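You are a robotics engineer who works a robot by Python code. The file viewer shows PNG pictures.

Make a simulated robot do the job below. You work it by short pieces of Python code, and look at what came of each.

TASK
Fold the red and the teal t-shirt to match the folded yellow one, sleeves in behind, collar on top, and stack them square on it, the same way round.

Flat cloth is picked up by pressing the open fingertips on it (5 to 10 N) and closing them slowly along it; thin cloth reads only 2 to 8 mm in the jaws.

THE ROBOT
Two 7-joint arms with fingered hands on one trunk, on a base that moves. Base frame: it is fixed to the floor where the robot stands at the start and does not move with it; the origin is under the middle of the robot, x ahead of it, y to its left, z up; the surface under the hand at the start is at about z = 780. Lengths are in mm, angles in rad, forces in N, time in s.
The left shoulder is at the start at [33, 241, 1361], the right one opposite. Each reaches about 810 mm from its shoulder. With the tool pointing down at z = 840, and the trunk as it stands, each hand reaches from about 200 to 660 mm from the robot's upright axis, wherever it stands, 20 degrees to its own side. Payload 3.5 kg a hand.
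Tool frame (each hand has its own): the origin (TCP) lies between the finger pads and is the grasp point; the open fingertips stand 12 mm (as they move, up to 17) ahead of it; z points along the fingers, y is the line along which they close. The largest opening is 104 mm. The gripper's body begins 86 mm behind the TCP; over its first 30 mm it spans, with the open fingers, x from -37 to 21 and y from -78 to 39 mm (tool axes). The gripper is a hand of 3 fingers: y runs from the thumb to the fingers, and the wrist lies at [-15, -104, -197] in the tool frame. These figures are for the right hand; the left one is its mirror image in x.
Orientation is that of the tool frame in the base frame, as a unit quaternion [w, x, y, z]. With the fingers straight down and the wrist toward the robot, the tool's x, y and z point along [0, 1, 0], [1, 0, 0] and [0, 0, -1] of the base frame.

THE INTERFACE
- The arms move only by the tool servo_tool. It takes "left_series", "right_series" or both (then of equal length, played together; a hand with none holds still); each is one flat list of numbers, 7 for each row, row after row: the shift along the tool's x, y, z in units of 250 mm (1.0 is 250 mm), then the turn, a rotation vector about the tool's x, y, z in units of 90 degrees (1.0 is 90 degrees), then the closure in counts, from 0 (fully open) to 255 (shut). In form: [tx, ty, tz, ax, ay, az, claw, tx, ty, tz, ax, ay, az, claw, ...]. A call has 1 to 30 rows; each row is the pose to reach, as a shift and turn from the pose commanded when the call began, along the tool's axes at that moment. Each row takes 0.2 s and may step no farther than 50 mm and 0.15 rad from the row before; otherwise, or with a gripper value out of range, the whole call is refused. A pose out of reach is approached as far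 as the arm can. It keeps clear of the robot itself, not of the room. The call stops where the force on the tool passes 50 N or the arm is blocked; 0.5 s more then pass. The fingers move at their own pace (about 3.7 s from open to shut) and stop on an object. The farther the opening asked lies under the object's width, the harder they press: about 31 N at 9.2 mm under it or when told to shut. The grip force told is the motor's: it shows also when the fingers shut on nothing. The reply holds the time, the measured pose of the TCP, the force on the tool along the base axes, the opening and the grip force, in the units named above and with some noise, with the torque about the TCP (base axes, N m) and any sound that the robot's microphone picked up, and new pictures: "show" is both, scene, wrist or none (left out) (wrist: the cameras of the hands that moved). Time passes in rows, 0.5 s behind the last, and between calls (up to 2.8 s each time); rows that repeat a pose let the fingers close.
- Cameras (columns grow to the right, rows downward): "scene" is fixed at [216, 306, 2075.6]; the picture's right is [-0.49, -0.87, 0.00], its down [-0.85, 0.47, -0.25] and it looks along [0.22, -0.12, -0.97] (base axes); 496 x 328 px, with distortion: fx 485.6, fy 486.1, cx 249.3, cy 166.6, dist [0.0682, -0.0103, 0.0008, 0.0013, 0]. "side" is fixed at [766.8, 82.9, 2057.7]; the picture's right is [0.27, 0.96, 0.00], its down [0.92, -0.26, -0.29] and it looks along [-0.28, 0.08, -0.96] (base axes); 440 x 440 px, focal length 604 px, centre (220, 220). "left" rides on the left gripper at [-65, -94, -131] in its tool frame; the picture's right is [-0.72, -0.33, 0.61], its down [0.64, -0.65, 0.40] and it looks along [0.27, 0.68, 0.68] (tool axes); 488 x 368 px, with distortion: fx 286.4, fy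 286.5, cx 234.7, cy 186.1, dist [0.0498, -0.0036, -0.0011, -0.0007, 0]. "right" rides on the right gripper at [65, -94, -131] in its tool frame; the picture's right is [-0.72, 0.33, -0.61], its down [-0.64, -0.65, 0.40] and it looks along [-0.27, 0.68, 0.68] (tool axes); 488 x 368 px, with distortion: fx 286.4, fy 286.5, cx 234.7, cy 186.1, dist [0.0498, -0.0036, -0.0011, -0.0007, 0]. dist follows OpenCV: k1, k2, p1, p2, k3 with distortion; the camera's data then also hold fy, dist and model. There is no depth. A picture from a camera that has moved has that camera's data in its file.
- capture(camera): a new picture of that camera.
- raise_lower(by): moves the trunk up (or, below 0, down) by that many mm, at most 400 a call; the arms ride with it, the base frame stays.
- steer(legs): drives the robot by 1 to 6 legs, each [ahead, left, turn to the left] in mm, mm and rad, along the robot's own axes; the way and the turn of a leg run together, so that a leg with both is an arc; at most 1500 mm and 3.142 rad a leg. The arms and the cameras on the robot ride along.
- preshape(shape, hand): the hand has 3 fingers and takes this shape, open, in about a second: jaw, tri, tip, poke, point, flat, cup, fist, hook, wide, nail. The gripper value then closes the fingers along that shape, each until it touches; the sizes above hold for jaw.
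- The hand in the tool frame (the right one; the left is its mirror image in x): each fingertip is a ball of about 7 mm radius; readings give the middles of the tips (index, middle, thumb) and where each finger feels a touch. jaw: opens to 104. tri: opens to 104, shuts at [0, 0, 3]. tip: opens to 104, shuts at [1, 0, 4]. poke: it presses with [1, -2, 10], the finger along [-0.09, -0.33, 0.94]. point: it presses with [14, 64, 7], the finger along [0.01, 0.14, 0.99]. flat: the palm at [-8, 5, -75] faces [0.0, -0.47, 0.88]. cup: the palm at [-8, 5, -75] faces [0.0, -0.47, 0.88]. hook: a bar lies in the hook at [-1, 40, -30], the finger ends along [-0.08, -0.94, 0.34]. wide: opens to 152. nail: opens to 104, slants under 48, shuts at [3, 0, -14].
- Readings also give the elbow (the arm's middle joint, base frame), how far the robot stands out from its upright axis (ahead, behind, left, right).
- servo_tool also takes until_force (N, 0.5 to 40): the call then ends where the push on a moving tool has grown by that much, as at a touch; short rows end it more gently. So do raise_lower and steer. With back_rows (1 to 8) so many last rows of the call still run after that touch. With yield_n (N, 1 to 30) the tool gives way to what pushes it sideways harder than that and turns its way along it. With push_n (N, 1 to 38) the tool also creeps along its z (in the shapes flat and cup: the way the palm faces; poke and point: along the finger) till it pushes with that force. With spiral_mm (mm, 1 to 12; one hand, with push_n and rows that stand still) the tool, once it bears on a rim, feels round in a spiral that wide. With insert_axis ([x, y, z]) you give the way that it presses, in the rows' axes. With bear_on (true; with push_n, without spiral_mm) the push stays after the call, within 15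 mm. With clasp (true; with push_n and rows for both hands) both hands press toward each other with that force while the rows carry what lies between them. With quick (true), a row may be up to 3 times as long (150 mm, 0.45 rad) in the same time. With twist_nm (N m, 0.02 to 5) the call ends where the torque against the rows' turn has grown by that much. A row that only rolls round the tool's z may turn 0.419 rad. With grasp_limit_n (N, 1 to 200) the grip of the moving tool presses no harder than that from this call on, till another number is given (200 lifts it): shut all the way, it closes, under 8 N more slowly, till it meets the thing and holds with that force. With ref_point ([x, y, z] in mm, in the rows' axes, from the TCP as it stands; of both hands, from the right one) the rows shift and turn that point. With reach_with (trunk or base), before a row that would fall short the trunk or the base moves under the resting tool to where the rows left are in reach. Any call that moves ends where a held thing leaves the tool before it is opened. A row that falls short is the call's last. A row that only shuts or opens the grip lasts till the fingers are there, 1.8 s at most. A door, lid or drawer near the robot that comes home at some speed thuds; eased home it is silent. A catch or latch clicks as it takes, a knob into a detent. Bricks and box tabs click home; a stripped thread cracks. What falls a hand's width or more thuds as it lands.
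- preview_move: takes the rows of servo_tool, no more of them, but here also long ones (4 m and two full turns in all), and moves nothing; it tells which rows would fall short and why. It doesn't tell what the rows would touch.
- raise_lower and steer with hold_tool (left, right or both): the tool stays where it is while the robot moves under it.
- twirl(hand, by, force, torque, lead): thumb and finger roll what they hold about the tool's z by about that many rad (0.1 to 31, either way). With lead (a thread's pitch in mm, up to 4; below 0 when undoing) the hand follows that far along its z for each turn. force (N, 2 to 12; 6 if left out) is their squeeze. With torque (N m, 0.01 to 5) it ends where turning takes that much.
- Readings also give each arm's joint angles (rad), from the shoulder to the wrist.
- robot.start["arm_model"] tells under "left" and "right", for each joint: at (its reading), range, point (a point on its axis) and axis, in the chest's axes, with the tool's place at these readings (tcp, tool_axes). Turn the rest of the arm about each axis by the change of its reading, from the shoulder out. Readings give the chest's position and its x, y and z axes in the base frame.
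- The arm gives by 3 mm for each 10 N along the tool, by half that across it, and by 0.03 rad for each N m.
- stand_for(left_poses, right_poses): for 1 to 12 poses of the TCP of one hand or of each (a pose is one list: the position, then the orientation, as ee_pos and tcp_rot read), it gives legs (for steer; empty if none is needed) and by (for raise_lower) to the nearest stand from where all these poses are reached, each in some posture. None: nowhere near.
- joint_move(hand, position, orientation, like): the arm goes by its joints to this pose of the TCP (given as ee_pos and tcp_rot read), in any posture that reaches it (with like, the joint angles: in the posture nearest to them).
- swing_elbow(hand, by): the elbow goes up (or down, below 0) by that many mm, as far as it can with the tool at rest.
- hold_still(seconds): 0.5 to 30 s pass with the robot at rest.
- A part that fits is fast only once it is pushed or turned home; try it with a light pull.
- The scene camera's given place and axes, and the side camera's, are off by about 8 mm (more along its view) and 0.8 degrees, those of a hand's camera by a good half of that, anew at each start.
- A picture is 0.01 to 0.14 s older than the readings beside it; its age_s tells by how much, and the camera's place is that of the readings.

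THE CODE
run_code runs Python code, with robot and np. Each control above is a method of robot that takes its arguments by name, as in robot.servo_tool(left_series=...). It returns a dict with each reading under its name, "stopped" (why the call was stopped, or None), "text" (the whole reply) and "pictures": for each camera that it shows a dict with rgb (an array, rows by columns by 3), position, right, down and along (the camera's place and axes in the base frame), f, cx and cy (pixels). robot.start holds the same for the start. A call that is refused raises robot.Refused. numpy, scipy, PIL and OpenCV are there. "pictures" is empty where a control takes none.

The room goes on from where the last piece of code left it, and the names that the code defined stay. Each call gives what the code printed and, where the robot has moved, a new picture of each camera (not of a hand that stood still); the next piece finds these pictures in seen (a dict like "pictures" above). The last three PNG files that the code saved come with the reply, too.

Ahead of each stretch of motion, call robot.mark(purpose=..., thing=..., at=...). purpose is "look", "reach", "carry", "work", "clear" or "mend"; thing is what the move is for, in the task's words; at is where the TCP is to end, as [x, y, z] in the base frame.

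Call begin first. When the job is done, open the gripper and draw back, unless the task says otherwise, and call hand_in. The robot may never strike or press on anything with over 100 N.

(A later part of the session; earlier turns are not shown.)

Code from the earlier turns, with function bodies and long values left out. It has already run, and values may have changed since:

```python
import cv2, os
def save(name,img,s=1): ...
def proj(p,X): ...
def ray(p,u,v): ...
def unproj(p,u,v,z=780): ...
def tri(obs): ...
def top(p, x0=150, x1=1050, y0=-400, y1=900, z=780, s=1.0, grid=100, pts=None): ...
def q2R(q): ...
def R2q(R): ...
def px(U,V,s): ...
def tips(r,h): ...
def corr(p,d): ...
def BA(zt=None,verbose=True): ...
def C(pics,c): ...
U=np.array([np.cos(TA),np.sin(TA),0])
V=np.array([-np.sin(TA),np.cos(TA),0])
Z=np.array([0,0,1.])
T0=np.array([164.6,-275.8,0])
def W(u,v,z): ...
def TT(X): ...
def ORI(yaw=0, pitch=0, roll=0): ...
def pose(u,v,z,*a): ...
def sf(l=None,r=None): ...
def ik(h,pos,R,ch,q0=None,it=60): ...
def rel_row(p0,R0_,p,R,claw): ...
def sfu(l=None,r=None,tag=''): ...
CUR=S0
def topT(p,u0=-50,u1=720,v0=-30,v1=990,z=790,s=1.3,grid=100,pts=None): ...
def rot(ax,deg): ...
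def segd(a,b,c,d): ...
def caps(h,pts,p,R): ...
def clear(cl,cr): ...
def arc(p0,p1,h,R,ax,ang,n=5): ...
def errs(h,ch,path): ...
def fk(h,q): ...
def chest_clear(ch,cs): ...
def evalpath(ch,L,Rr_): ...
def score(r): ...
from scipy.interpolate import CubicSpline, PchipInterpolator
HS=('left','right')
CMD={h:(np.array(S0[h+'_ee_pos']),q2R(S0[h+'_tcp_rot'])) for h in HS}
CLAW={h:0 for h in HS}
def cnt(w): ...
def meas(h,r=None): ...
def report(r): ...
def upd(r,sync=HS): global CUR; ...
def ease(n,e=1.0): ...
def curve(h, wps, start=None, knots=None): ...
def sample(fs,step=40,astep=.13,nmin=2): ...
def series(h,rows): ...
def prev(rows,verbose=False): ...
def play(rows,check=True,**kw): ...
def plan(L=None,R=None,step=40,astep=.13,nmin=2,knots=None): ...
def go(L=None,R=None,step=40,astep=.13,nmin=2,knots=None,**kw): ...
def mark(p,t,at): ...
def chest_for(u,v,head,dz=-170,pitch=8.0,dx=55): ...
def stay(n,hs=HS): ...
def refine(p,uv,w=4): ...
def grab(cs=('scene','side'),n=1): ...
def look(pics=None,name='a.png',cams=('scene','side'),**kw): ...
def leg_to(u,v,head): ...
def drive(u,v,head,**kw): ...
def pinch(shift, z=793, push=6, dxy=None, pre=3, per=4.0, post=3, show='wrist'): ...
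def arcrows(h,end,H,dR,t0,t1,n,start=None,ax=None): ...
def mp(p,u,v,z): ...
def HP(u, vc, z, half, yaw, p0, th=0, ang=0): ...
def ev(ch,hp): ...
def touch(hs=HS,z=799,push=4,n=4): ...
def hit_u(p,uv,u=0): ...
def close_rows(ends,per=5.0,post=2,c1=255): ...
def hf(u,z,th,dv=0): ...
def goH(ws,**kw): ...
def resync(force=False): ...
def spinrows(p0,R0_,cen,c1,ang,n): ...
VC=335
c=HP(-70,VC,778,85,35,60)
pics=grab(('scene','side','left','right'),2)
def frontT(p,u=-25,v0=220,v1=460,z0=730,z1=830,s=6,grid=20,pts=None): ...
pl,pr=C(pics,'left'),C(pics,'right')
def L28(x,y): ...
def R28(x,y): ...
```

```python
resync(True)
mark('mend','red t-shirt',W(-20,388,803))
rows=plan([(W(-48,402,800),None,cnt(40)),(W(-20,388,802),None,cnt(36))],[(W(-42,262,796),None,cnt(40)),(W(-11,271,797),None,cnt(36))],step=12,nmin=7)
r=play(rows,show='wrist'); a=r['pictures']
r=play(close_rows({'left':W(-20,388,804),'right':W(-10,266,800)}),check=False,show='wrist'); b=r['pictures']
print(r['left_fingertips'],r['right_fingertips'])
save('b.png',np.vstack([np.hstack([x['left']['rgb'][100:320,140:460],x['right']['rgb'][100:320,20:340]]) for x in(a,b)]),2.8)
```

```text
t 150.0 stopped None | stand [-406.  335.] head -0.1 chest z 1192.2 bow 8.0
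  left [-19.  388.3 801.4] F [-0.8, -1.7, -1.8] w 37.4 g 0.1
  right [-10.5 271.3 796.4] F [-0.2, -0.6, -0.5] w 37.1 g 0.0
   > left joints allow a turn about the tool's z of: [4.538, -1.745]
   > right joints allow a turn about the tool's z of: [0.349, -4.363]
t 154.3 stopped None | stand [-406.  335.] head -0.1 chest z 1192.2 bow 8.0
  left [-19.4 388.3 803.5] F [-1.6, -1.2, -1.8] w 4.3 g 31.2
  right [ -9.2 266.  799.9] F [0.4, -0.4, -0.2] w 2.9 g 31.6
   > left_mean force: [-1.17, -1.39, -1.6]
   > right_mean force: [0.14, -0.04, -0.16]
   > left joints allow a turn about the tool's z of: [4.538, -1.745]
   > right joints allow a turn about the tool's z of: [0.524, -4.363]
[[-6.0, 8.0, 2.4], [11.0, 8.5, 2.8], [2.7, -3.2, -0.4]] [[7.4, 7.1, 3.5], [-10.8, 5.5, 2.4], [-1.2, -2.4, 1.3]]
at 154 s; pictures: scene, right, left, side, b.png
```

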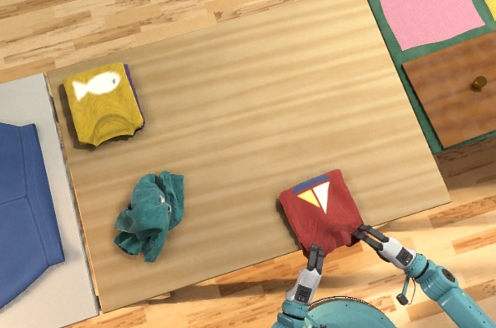

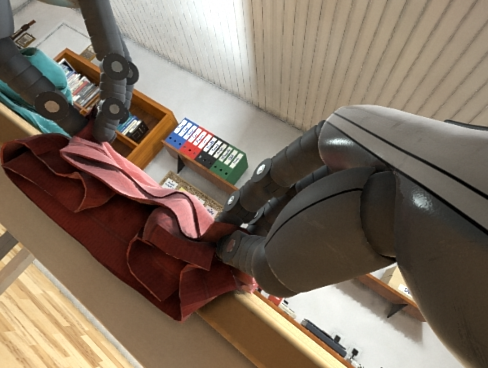

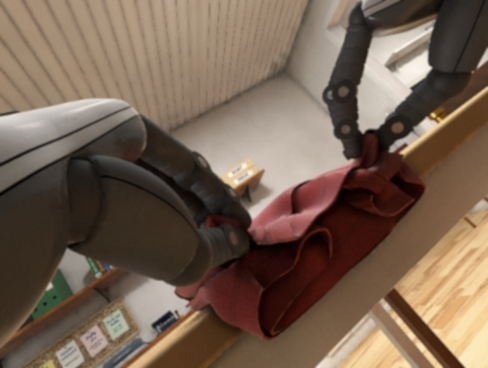

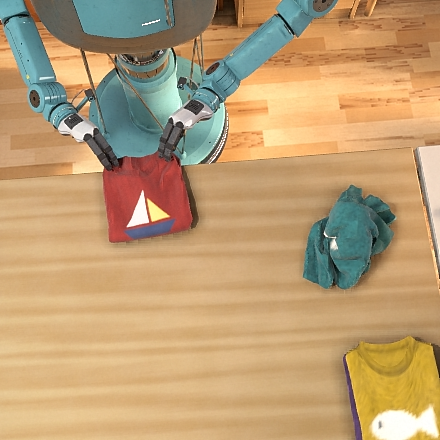

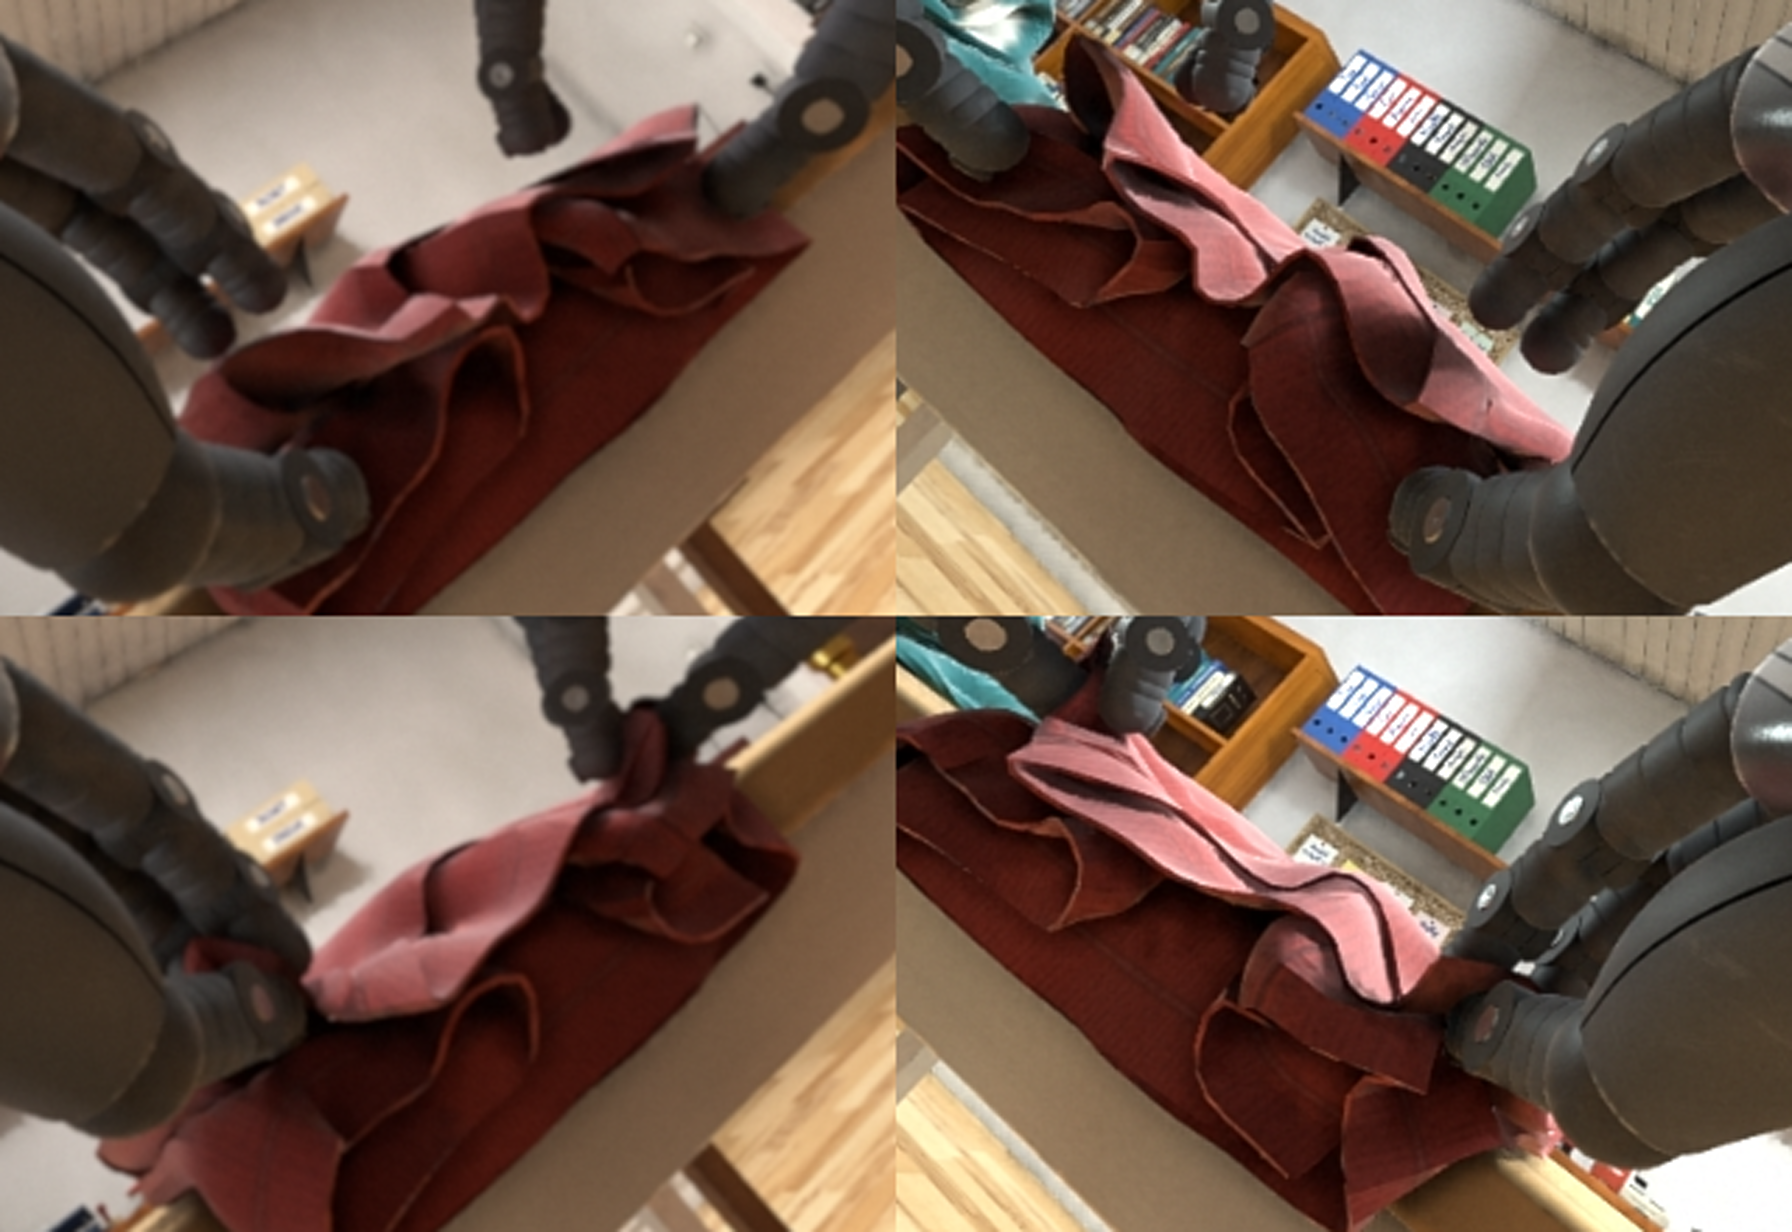

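```python
resync(True)
mark('mend','red t-shirt',W(-27,403,800))
r=go([(W(-27,403,800),)],[(W(-23,264,799),)],step=6,show='wrist')
pics=grab(('scene','side','left','right'),2)
look(pics,u0=-80,u1=200,v0=200,v1=480,z=795,s=3,grid=20)
save('b.png',np.vstack([frontT(C(pics,c),-25) for c in HS]))
```

```text
t 156.0 stopped None | stand [-406.  335.] head -0.1 chest z 1192.2 bow 8.0
  left [-27.1 402.6 799.7] F [-0.1, -2.6, -1.5] w 1.8 g 31.1
  right [-23.4 264.3 798.7] F [0.3, -0.2, -0.1] w 2.5 g 30.7
   > left joints allow a turn about the tool's z of: [4.363, -1.745]
   > right joints allow a turn about the tool's z of: [0.524, -4.363]
at 156 s; pictures: scene, right, left, side, a.png, b.png
```

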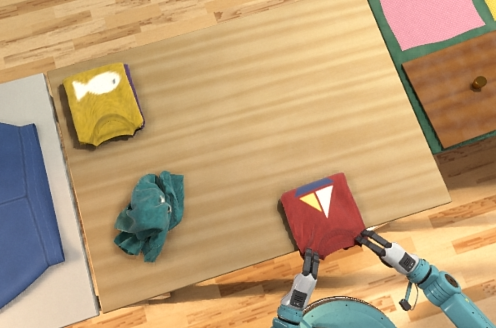

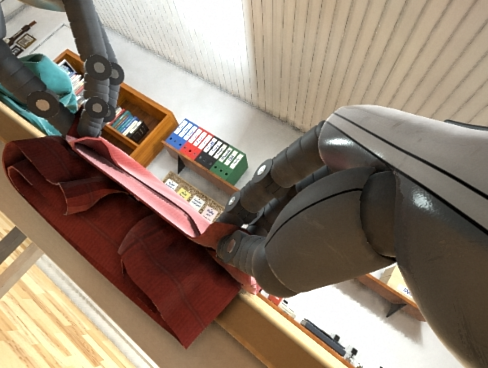

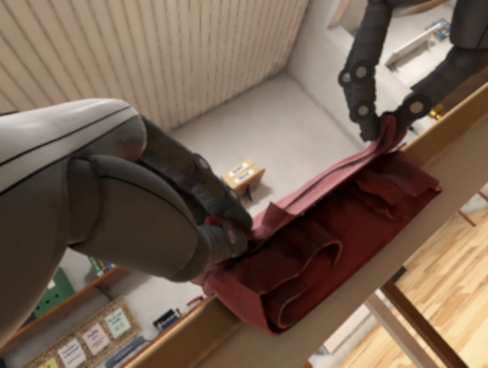

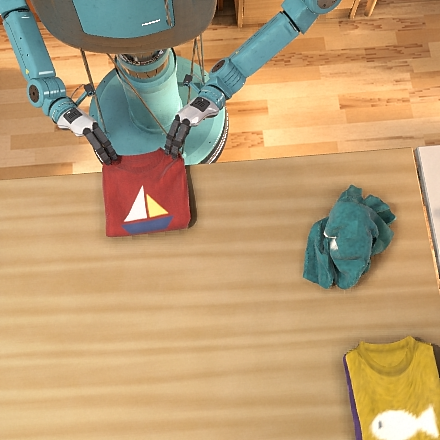

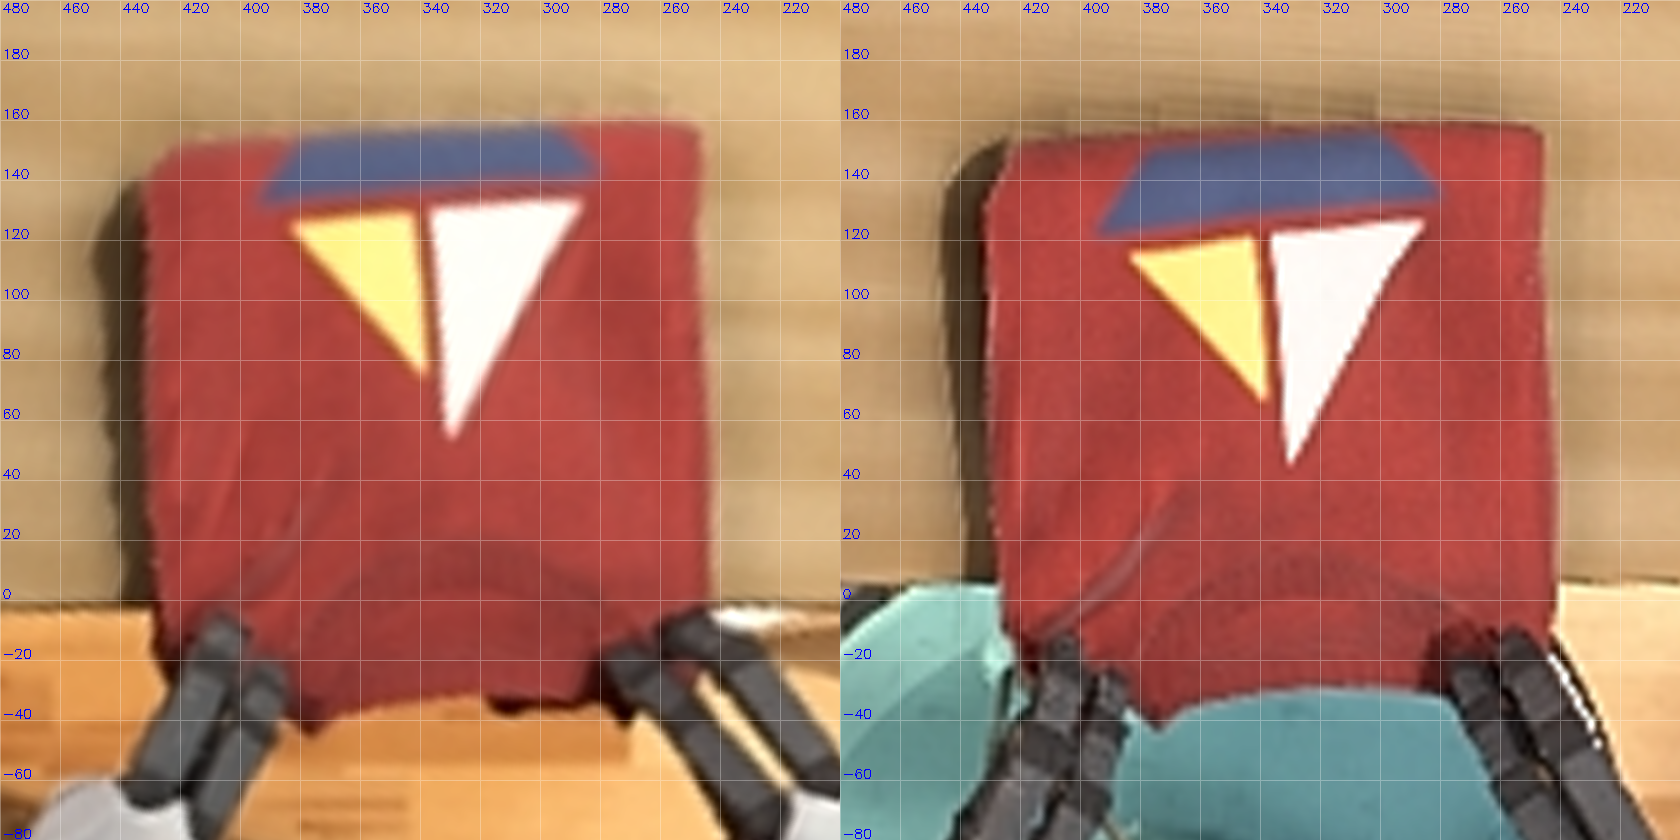

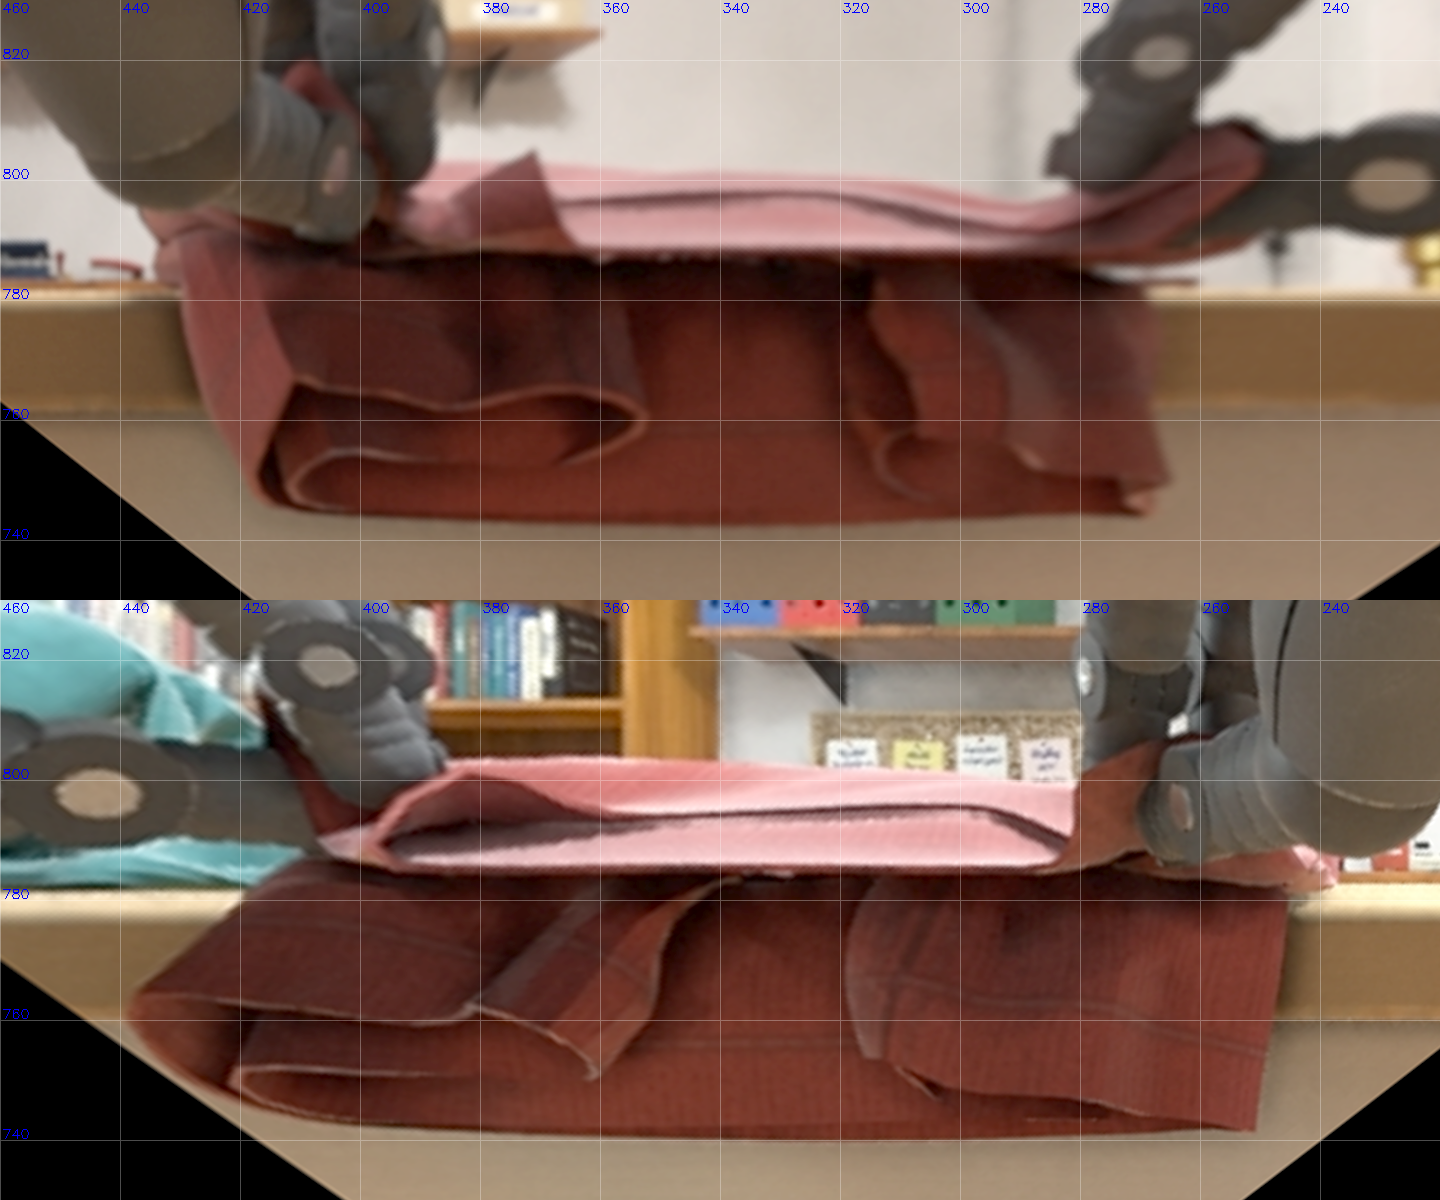

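```python
resync(True)
def thumb_rows(h,keys,v):
    # keys: (rows, u, z, opening) for the thumb tip's centre
    p,R=CMD[h]; w0=104*(1-CLAW[h]/255)
    t0=TT(p+R@np.array([0,-(w0/2+7),3]))
    ks=np.cumsum([0]+[k[0] for k in keys])
    f=PchipInterpolator(ks,np.array([[t0[0],t0[1],t0[2]]]+[[k[1],v,k[2]] for k in keys])); ws=[w0]+[k[3] for k in keys]
    out=[]
    for i in range(1,ks[-1]+1):
        w=np.interp(i,ks,ws); out.append((W(*f(i))-R@np.array([0,-(w/2+7),3]),R,cnt(w)))
    return out
keys=[(3,-32,788,17),(4,-50,768,39),(5,-44,730,66),(3,-5,727,80)]
mark('reach','red t-shirt',W(-15,406,791))
r=play({'left':thumb_rows('left',keys,406),'right':thumb_rows('right',keys,264)},show='wrist')
for h in HS: print([TT(t).round() for t in tips(CUR,h)])
save('b.png',np.hstack([r['pictures']['left']['rgb'],r['pictures']['right']['rgb']]),2)
```

```text
t 159.7 stopped None | stand [-406.  335.] head -0.1 chest z 1192.0 bow 8.0
  left [ 12.3 394.1 770.3] F [0.0, -1.7, -1.3] w 81.7 g 0.0
  right [ 12.2 275.3 769.4] F [-0.2, 0.3, -0.2] w 79.6 g 0.2
   > left joints allow a turn about the tool's z of: [4.363, -1.92]
   > right joints allow a turn about the tool's z of: [0.349, -4.363]
[array([ 31., 374., 808.]), array([ 40., 387., 809.]), array([ -6., 407., 728.])]
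[array([ 31., 295., 808.]), array([ 41., 281., 807.]), array([ -5., 263., 726.])]
at 160 s; pictures: scene, right, left, side, b.png
```

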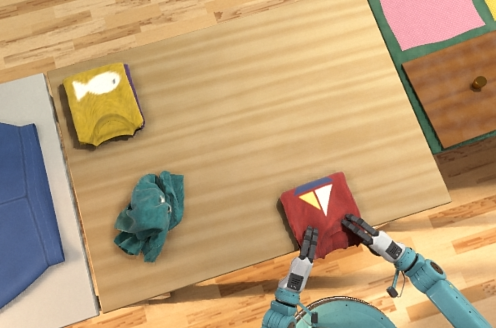

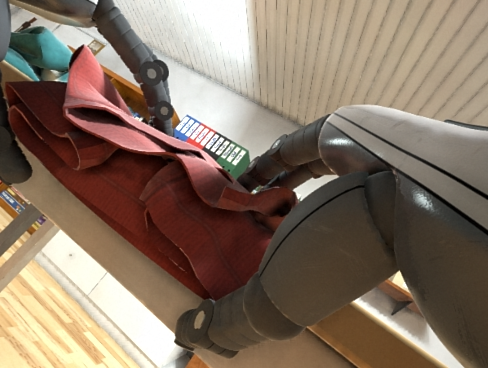

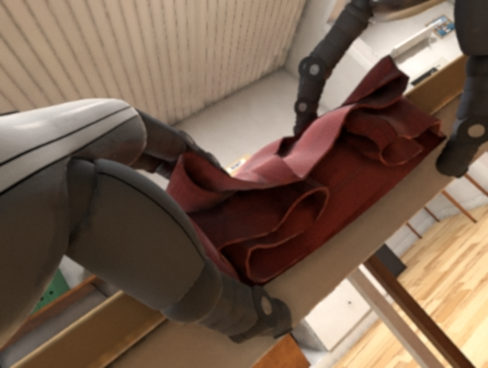

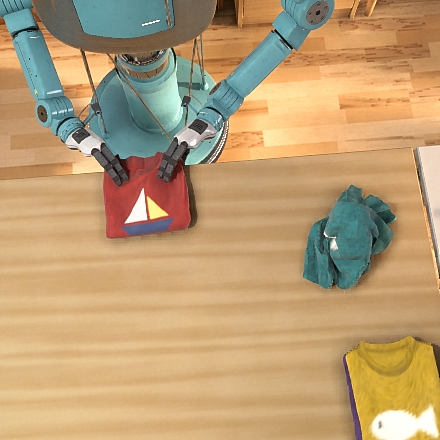

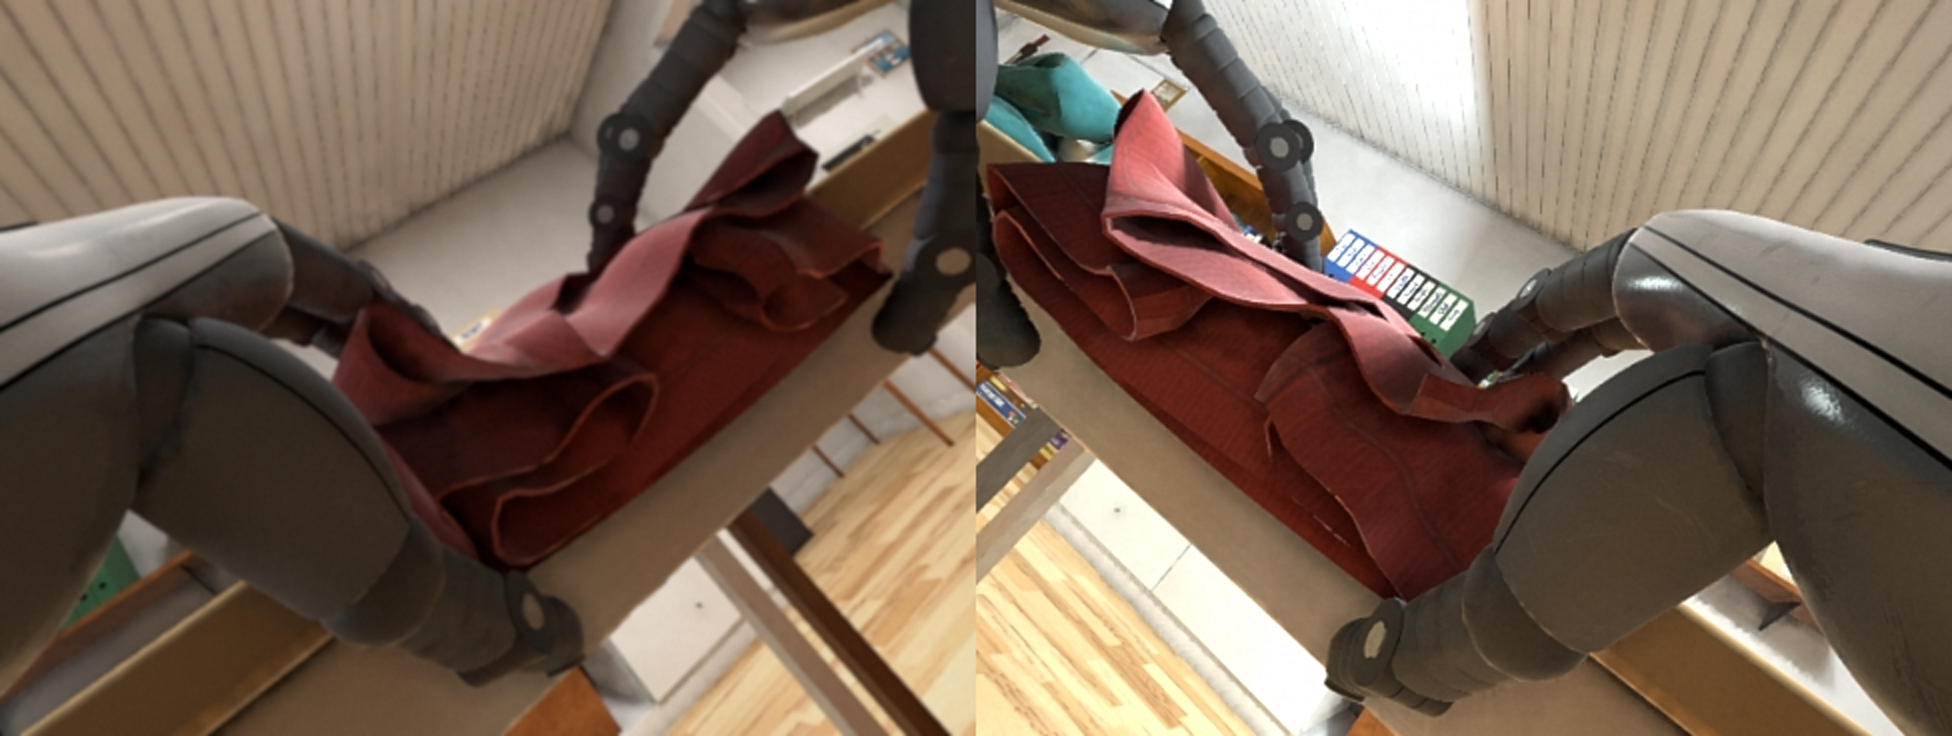

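```python
resync(True)
keys=[(2,-4,744,80),(3,-14,757,66),(6,-17,774,33),(6,-15,784,0)]
rows={'left':thumb_rows('left',keys,404),'right':thumb_rows('right',keys,267)}
for h in HS: rows[h]+=[rows[h][-1]]*2
r=play(rows,show='wrist')
print(r['left_fingertips'],r['right_fingertips'])
save('b.png',np.hstack([r['pictures']['left']['rgb'][60:340,120:488],r['pictures']['right']['rgb'][60:340,0:368]]),2.6)
```

```text
t 164.5 stopped None | stand [-406.  335.] head -0.1 chest z 1192.0 bow 8.0
  left [-14.4 404.  791.2] F [-0.2, -2.3, 1.0] w 8.3 g 30.8
  right [-13.9 268.6 793.4] F [0.9, 0.9, 3.2] w 0.0 g 30.8
   > left_mean force: [-0.01, -2.29, 0.54]
   > right_mean force: [0.79, 0.42, 2.03]
   > left joints allow a turn about the tool's z of: [4.363, -2.094]
   > right joints allow a turn about the tool's z of: [0.349, -4.363]
[[-6.3, 11.0, 4.2], [9.9, 10.2, 3.2], [-2.3, -8.0, 0.5]] [[7.1, 4.8, 4.7], [-11.0, 6.7, 4.8], [-0.8, -10.6, 3.9]]
at 165 s; pictures: scene, right, left, side, b.png
```

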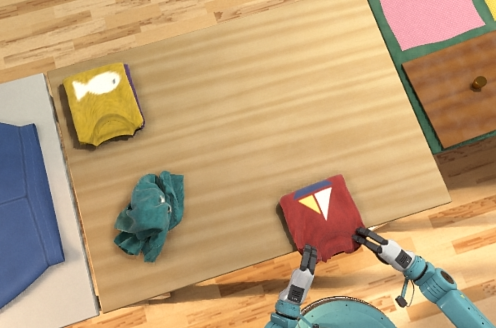

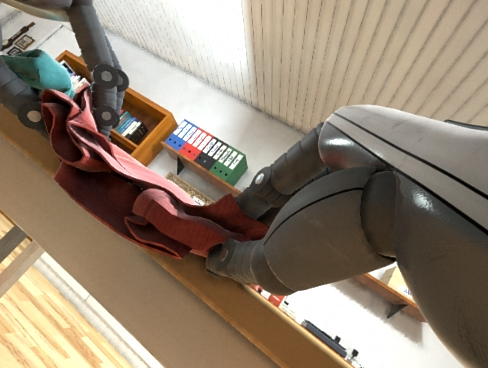

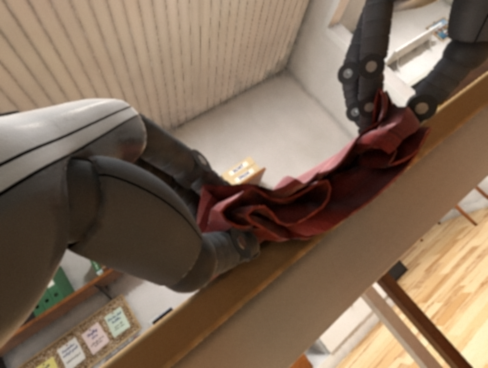

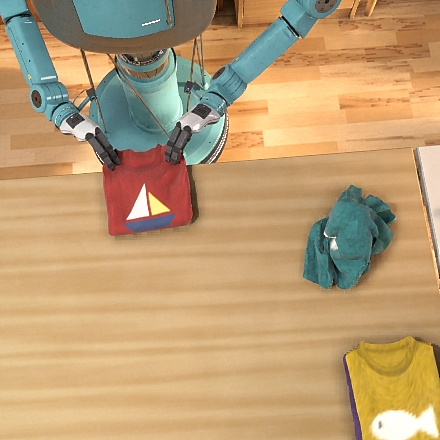

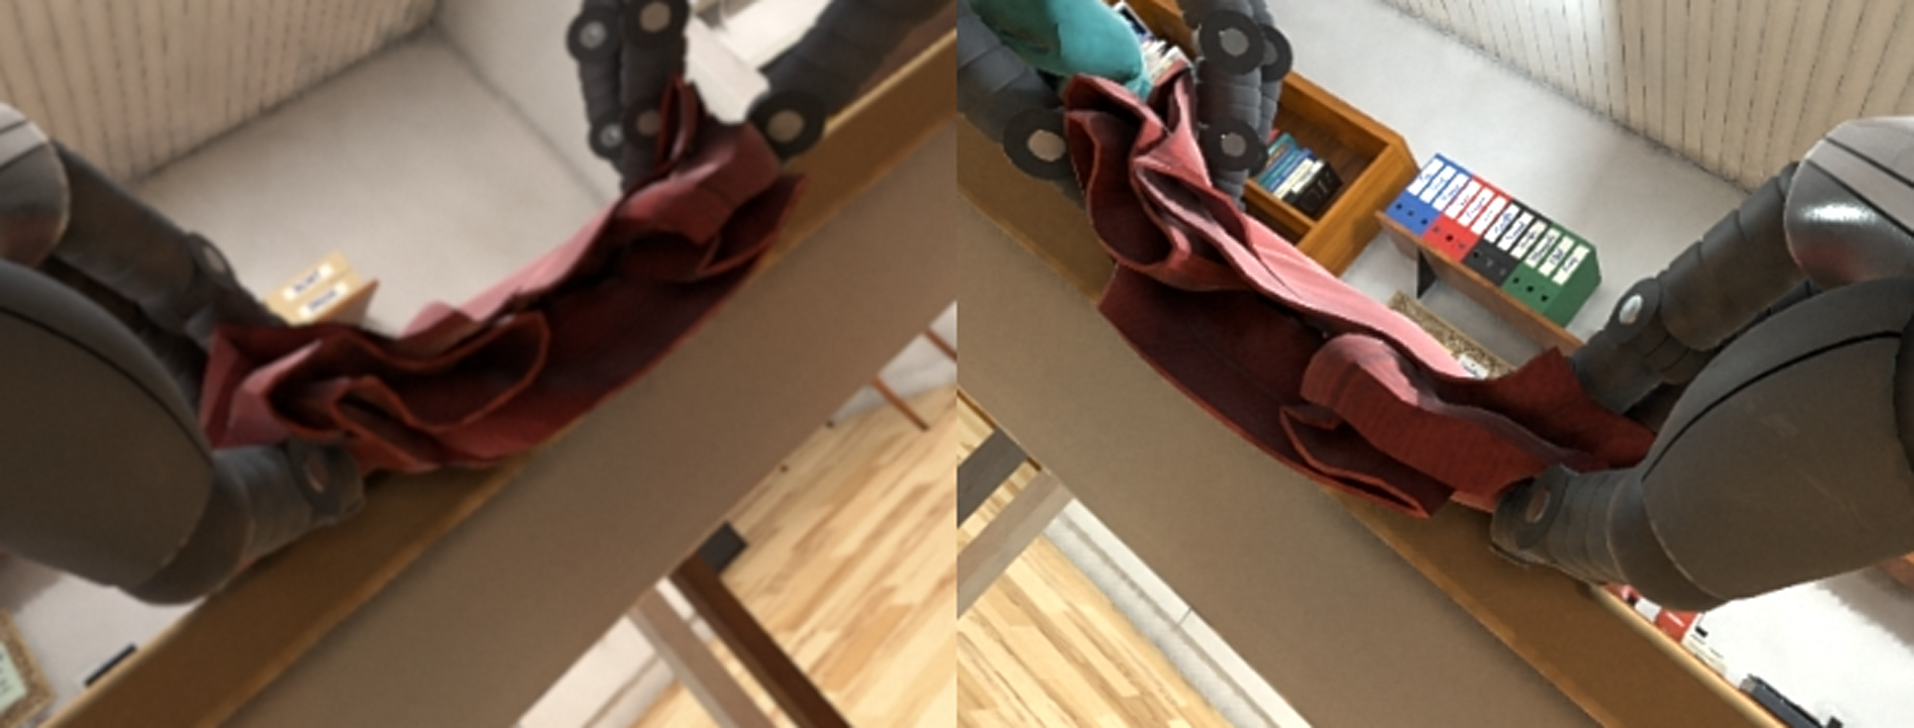

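```python
resync(True)
def pair(u,vc,z,pitch,ang=0,half=68.5,yaw=35):
    Rz=rot(Z,ang); c=W(u,vc,z)
    return {'left':(c+Rz@V*half,Rz@rot(V,60-pitch)@ORI(-yaw,60)),'right':(c-Rz@V*half,Rz@rot(V,60-pitch)@ORI(yaw,60))}
mark('carry','red t-shirt',W(468,889,832))
r=goH([pair(-8,336,825,58),pair(70,336,930,48),pair(150,336,1070,42)],step=32,show='wrist')
pics=grab(('scene','side','left','right'),2)
save('b.png',np.hstack([pics['left']['rgb'],pics['right']['rgb']]),2)
save('a.png',np.hstack([pics['scene']['rgb'][80:280,220:420],pics['side']['rgb'][90:290,40:240]]),4)
```

```text
t 167.9 stopped None | stand [-406.  335.] head -0.1 chest z 1191.7 bow 8.0
  left [ 149.8  403.7 1069.5] F [-1.4, -2.1, -1.3] w 5.0 g 30.9
  right [ 149.1  266.6 1068.2] F [0.7, -0.1, -0.5] w 0.0 g 31.3
   > left joints allow a turn about the tool's z of: [5.411, -1.571]
   > right joints allow a turn about the tool's z of: [1.571, -0.524]
at 168 s; pictures: scene, right, left, side, b.png, a.png
```

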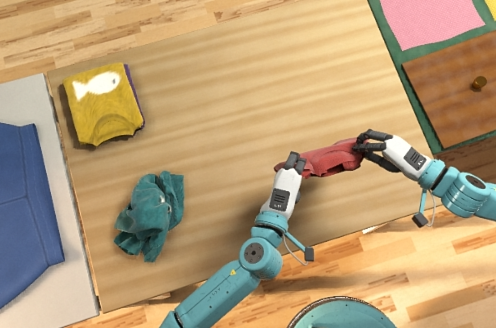

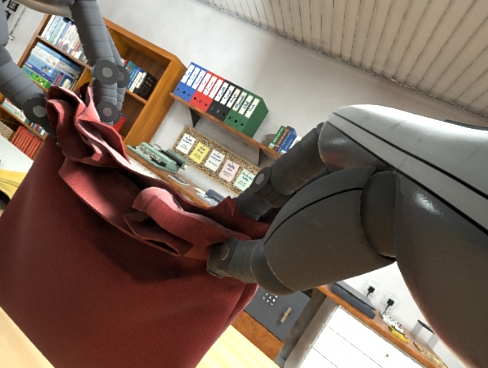

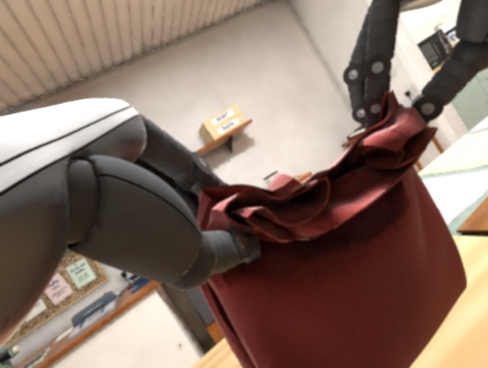

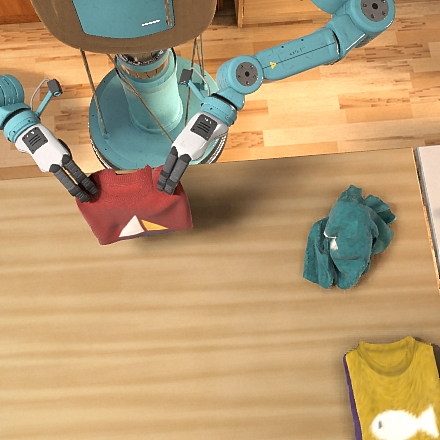

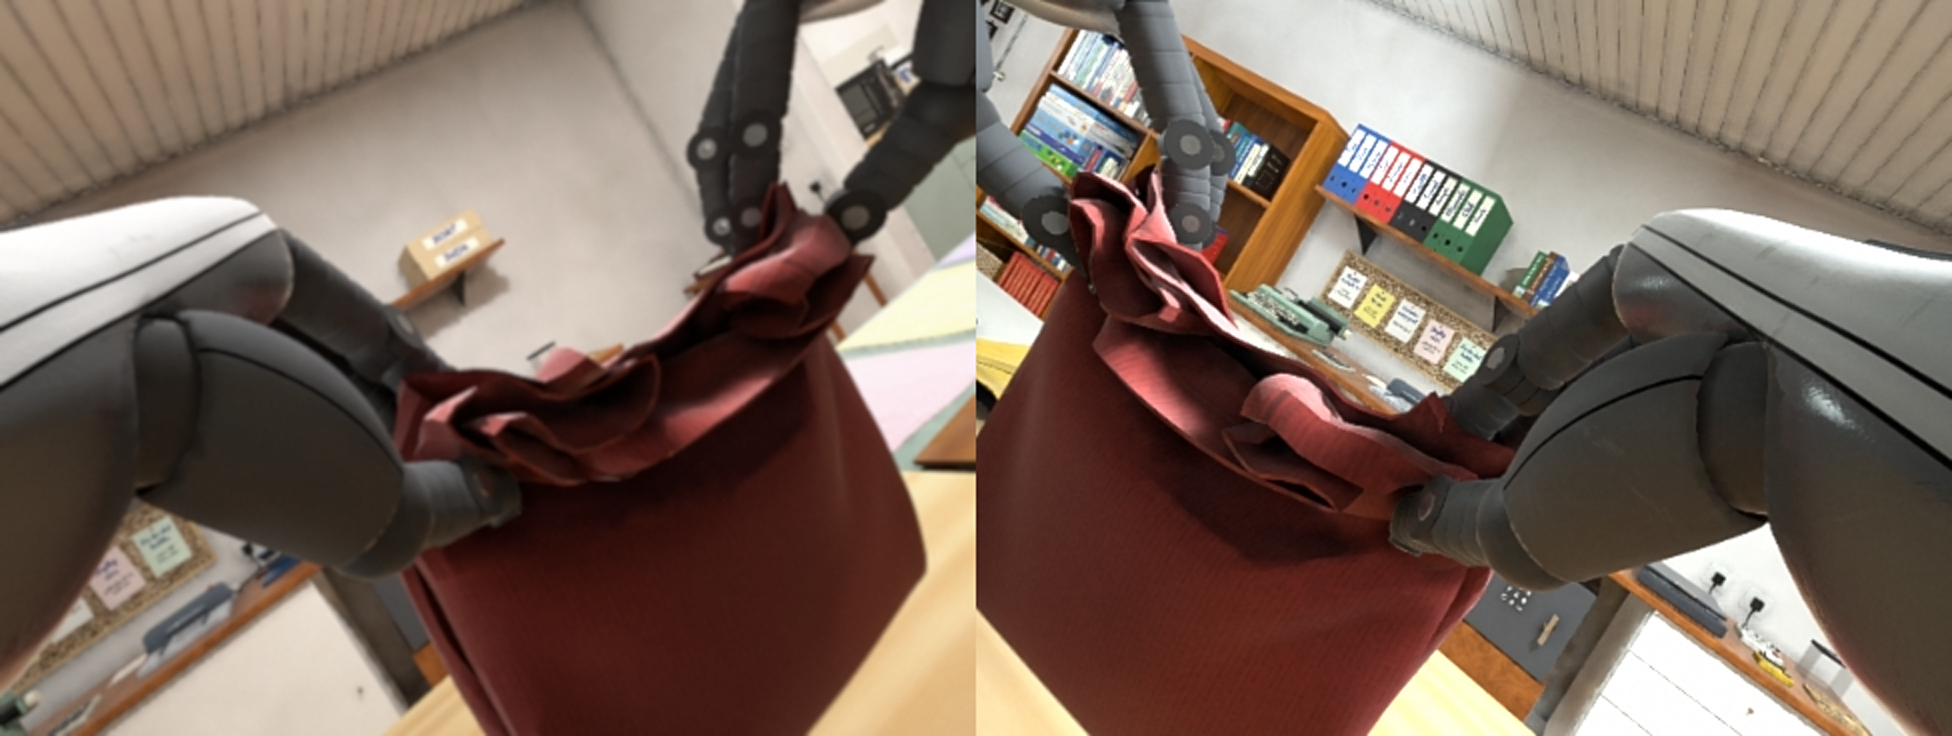

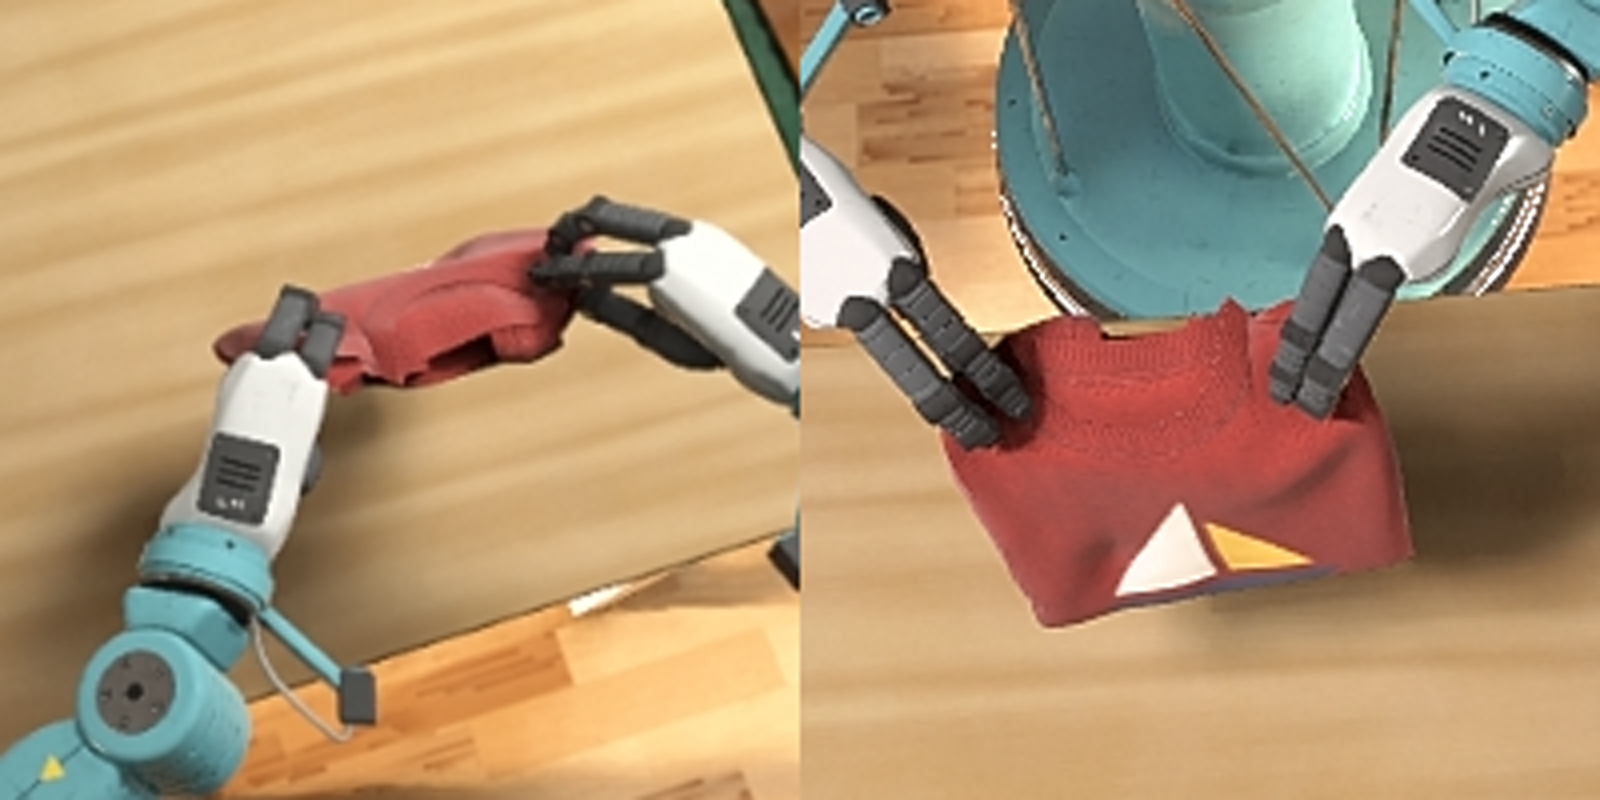

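```python
sc,sd,pl=C(pics,'scene'),C(pics,'side'),C(pics,'left')
X,e=tri([(pl,*px(925,575,2)),(sd,100,246)]); print(TT(X).round(),e)
X,e=tri([(sc,274,166.5),(sd,192.5,229.5)]); print(TT(X).round(),e)
X,e=tri([(sc,*px(470,590,3)),(sd,*px(1003,735,3))]); print('teal',TT(X).round(),e)
for st in((-175,700,0),(-175,700,8),(-175,700,14),(-200,730,5),(-210,760,3),(-160,680,12)):
    ch=chest_for(*st)
    print(st,round(np.hypot(st[0]-22,st[1]-895)),ev(ch,[pair(400,810,1070,42,2),pair(610,822,1000,50,2),pair(540,820,890,45,2),pair(468,817,832,42,2),pair(400,815,835,42,2)]))
```

```text
[201. 245. 897.] [array([-7. ,  5.2]), array([-3.3, -1.9])]
[197. 438. 934.] [array([-0.2,  0. ]), array([-0.3, -0. ])]
teal [231. 733. 847.] [array([ 2.4, -0.2]), array([3. , 0.2])]
(-175, 700, 0) 277 (4, 0, 0, 0, 0)
(-175, 700, 8) 277 (7, 0, 0, 0, 0)
(-175, 700, 14) 277 (39, 0, 0, 0, 0)
(-200, 730, 5) 277 (21, 0, 0, 0, 0)
(-210, 760, 3) 268 (23, 0, 0, 0, 0)
(-160, 680, 12) 282 (15, 0, 0, 0, 0)
at 168 s; pictures: none, as the robot has not moved
```

```python
path=[pair(400,810,1060,42,2),pair(580,822,995,46,2),pair(535,820,900,45,2),pair(468,817,832,42,2),pair(410,815,835,42,2)]
for st in((-175,700,0),(-175,700,6),(-160,690,4),(-200,740,2),(-225,780,0)):
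    ch=chest_for(*st)
    print(st,round(np.hypot(st[0]-22,st[1]-895)),errs('left',ch,[a['left'] for a in path]),errs('right',ch,[a['right'] for a in path]),ev(ch,path))
```

```text
(-175, 700, 0) 277 [0, 0, 0, 0, 0] [0, 0, 0, 0, 0] (0, 97, 56, 560, np.float64(0.44))
(-175, 700, 6) 277 [0, 0, 0, 0, 0] [0, 0, 0, 0, 0] (0, 97, 71, 556, np.float64(0.46))
(-160, 690, 4) 274 [0, 0, 0, 0, 0] [0, 0, 0, 0, 0] (0, 97, 56, 535, np.float64(0.45))
(-200, 740, 2) 271 [0, 0, 0, 0, 0] [0, 0, 0, 0, 0] (0, 97, 76, 566, np.float64(0.55))
(-225, 780, 0) 272 [0, 0, 0, 0, 0] [0, 8, 0, 23, 62] (8, 0, 0, 0, 0)
at 168 s; pictures: none, as the robot has not moved
```

```python
mark('carry','red t-shirt',W(468,886,832))
r=drive(-175,698,3)
r=goH([pair(480,800,1045,44,2.5),pair(580,822,1005,46,2.5)],step=30,show='wrist')
pics=grab(('scene','side','left','right'),2)
save('b.png',np.hstack([pics['left']['rgb'],pics['right']['rgb']]),2)
save('a.png',np.hstack([pics['scene']['rgb'][0:200,0:200],pics['side']['rgb'][240:440,240:440]]),4)
```

```text
t 170.6 stopped None | stand [-169.  699.] head 3.0 chest z 1191.7 bow 8.0
  left [ 378.4  796.4 1069.1] F [-0.7, -1.3, -1.4] w 5.0 g 31.4
  right [ 385.1  659.8 1067.8] F [0.6, 0.3, -0.2] w 0.0 g 31.4
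t 173.3 stopped None | stand [-169.  699.] head 3.0 chest z 1191.7 bow 8.0
  left [ 576.7  889.  1005.5] F [-1.3, -1.8, -0.8] w 5.0 g 30.8
  right [ 581.9  752.9 1005.7] F [0.3, 0.4, -0.6] w 0.0 g 31.1
   > left joints allow a turn about the tool's z of: [0.524, -2.443]
   > right joints allow a turn about the tool's z of: [1.745, -0.524]
at 173 s; pictures: scene, right, left, side, b.png, a.png
```

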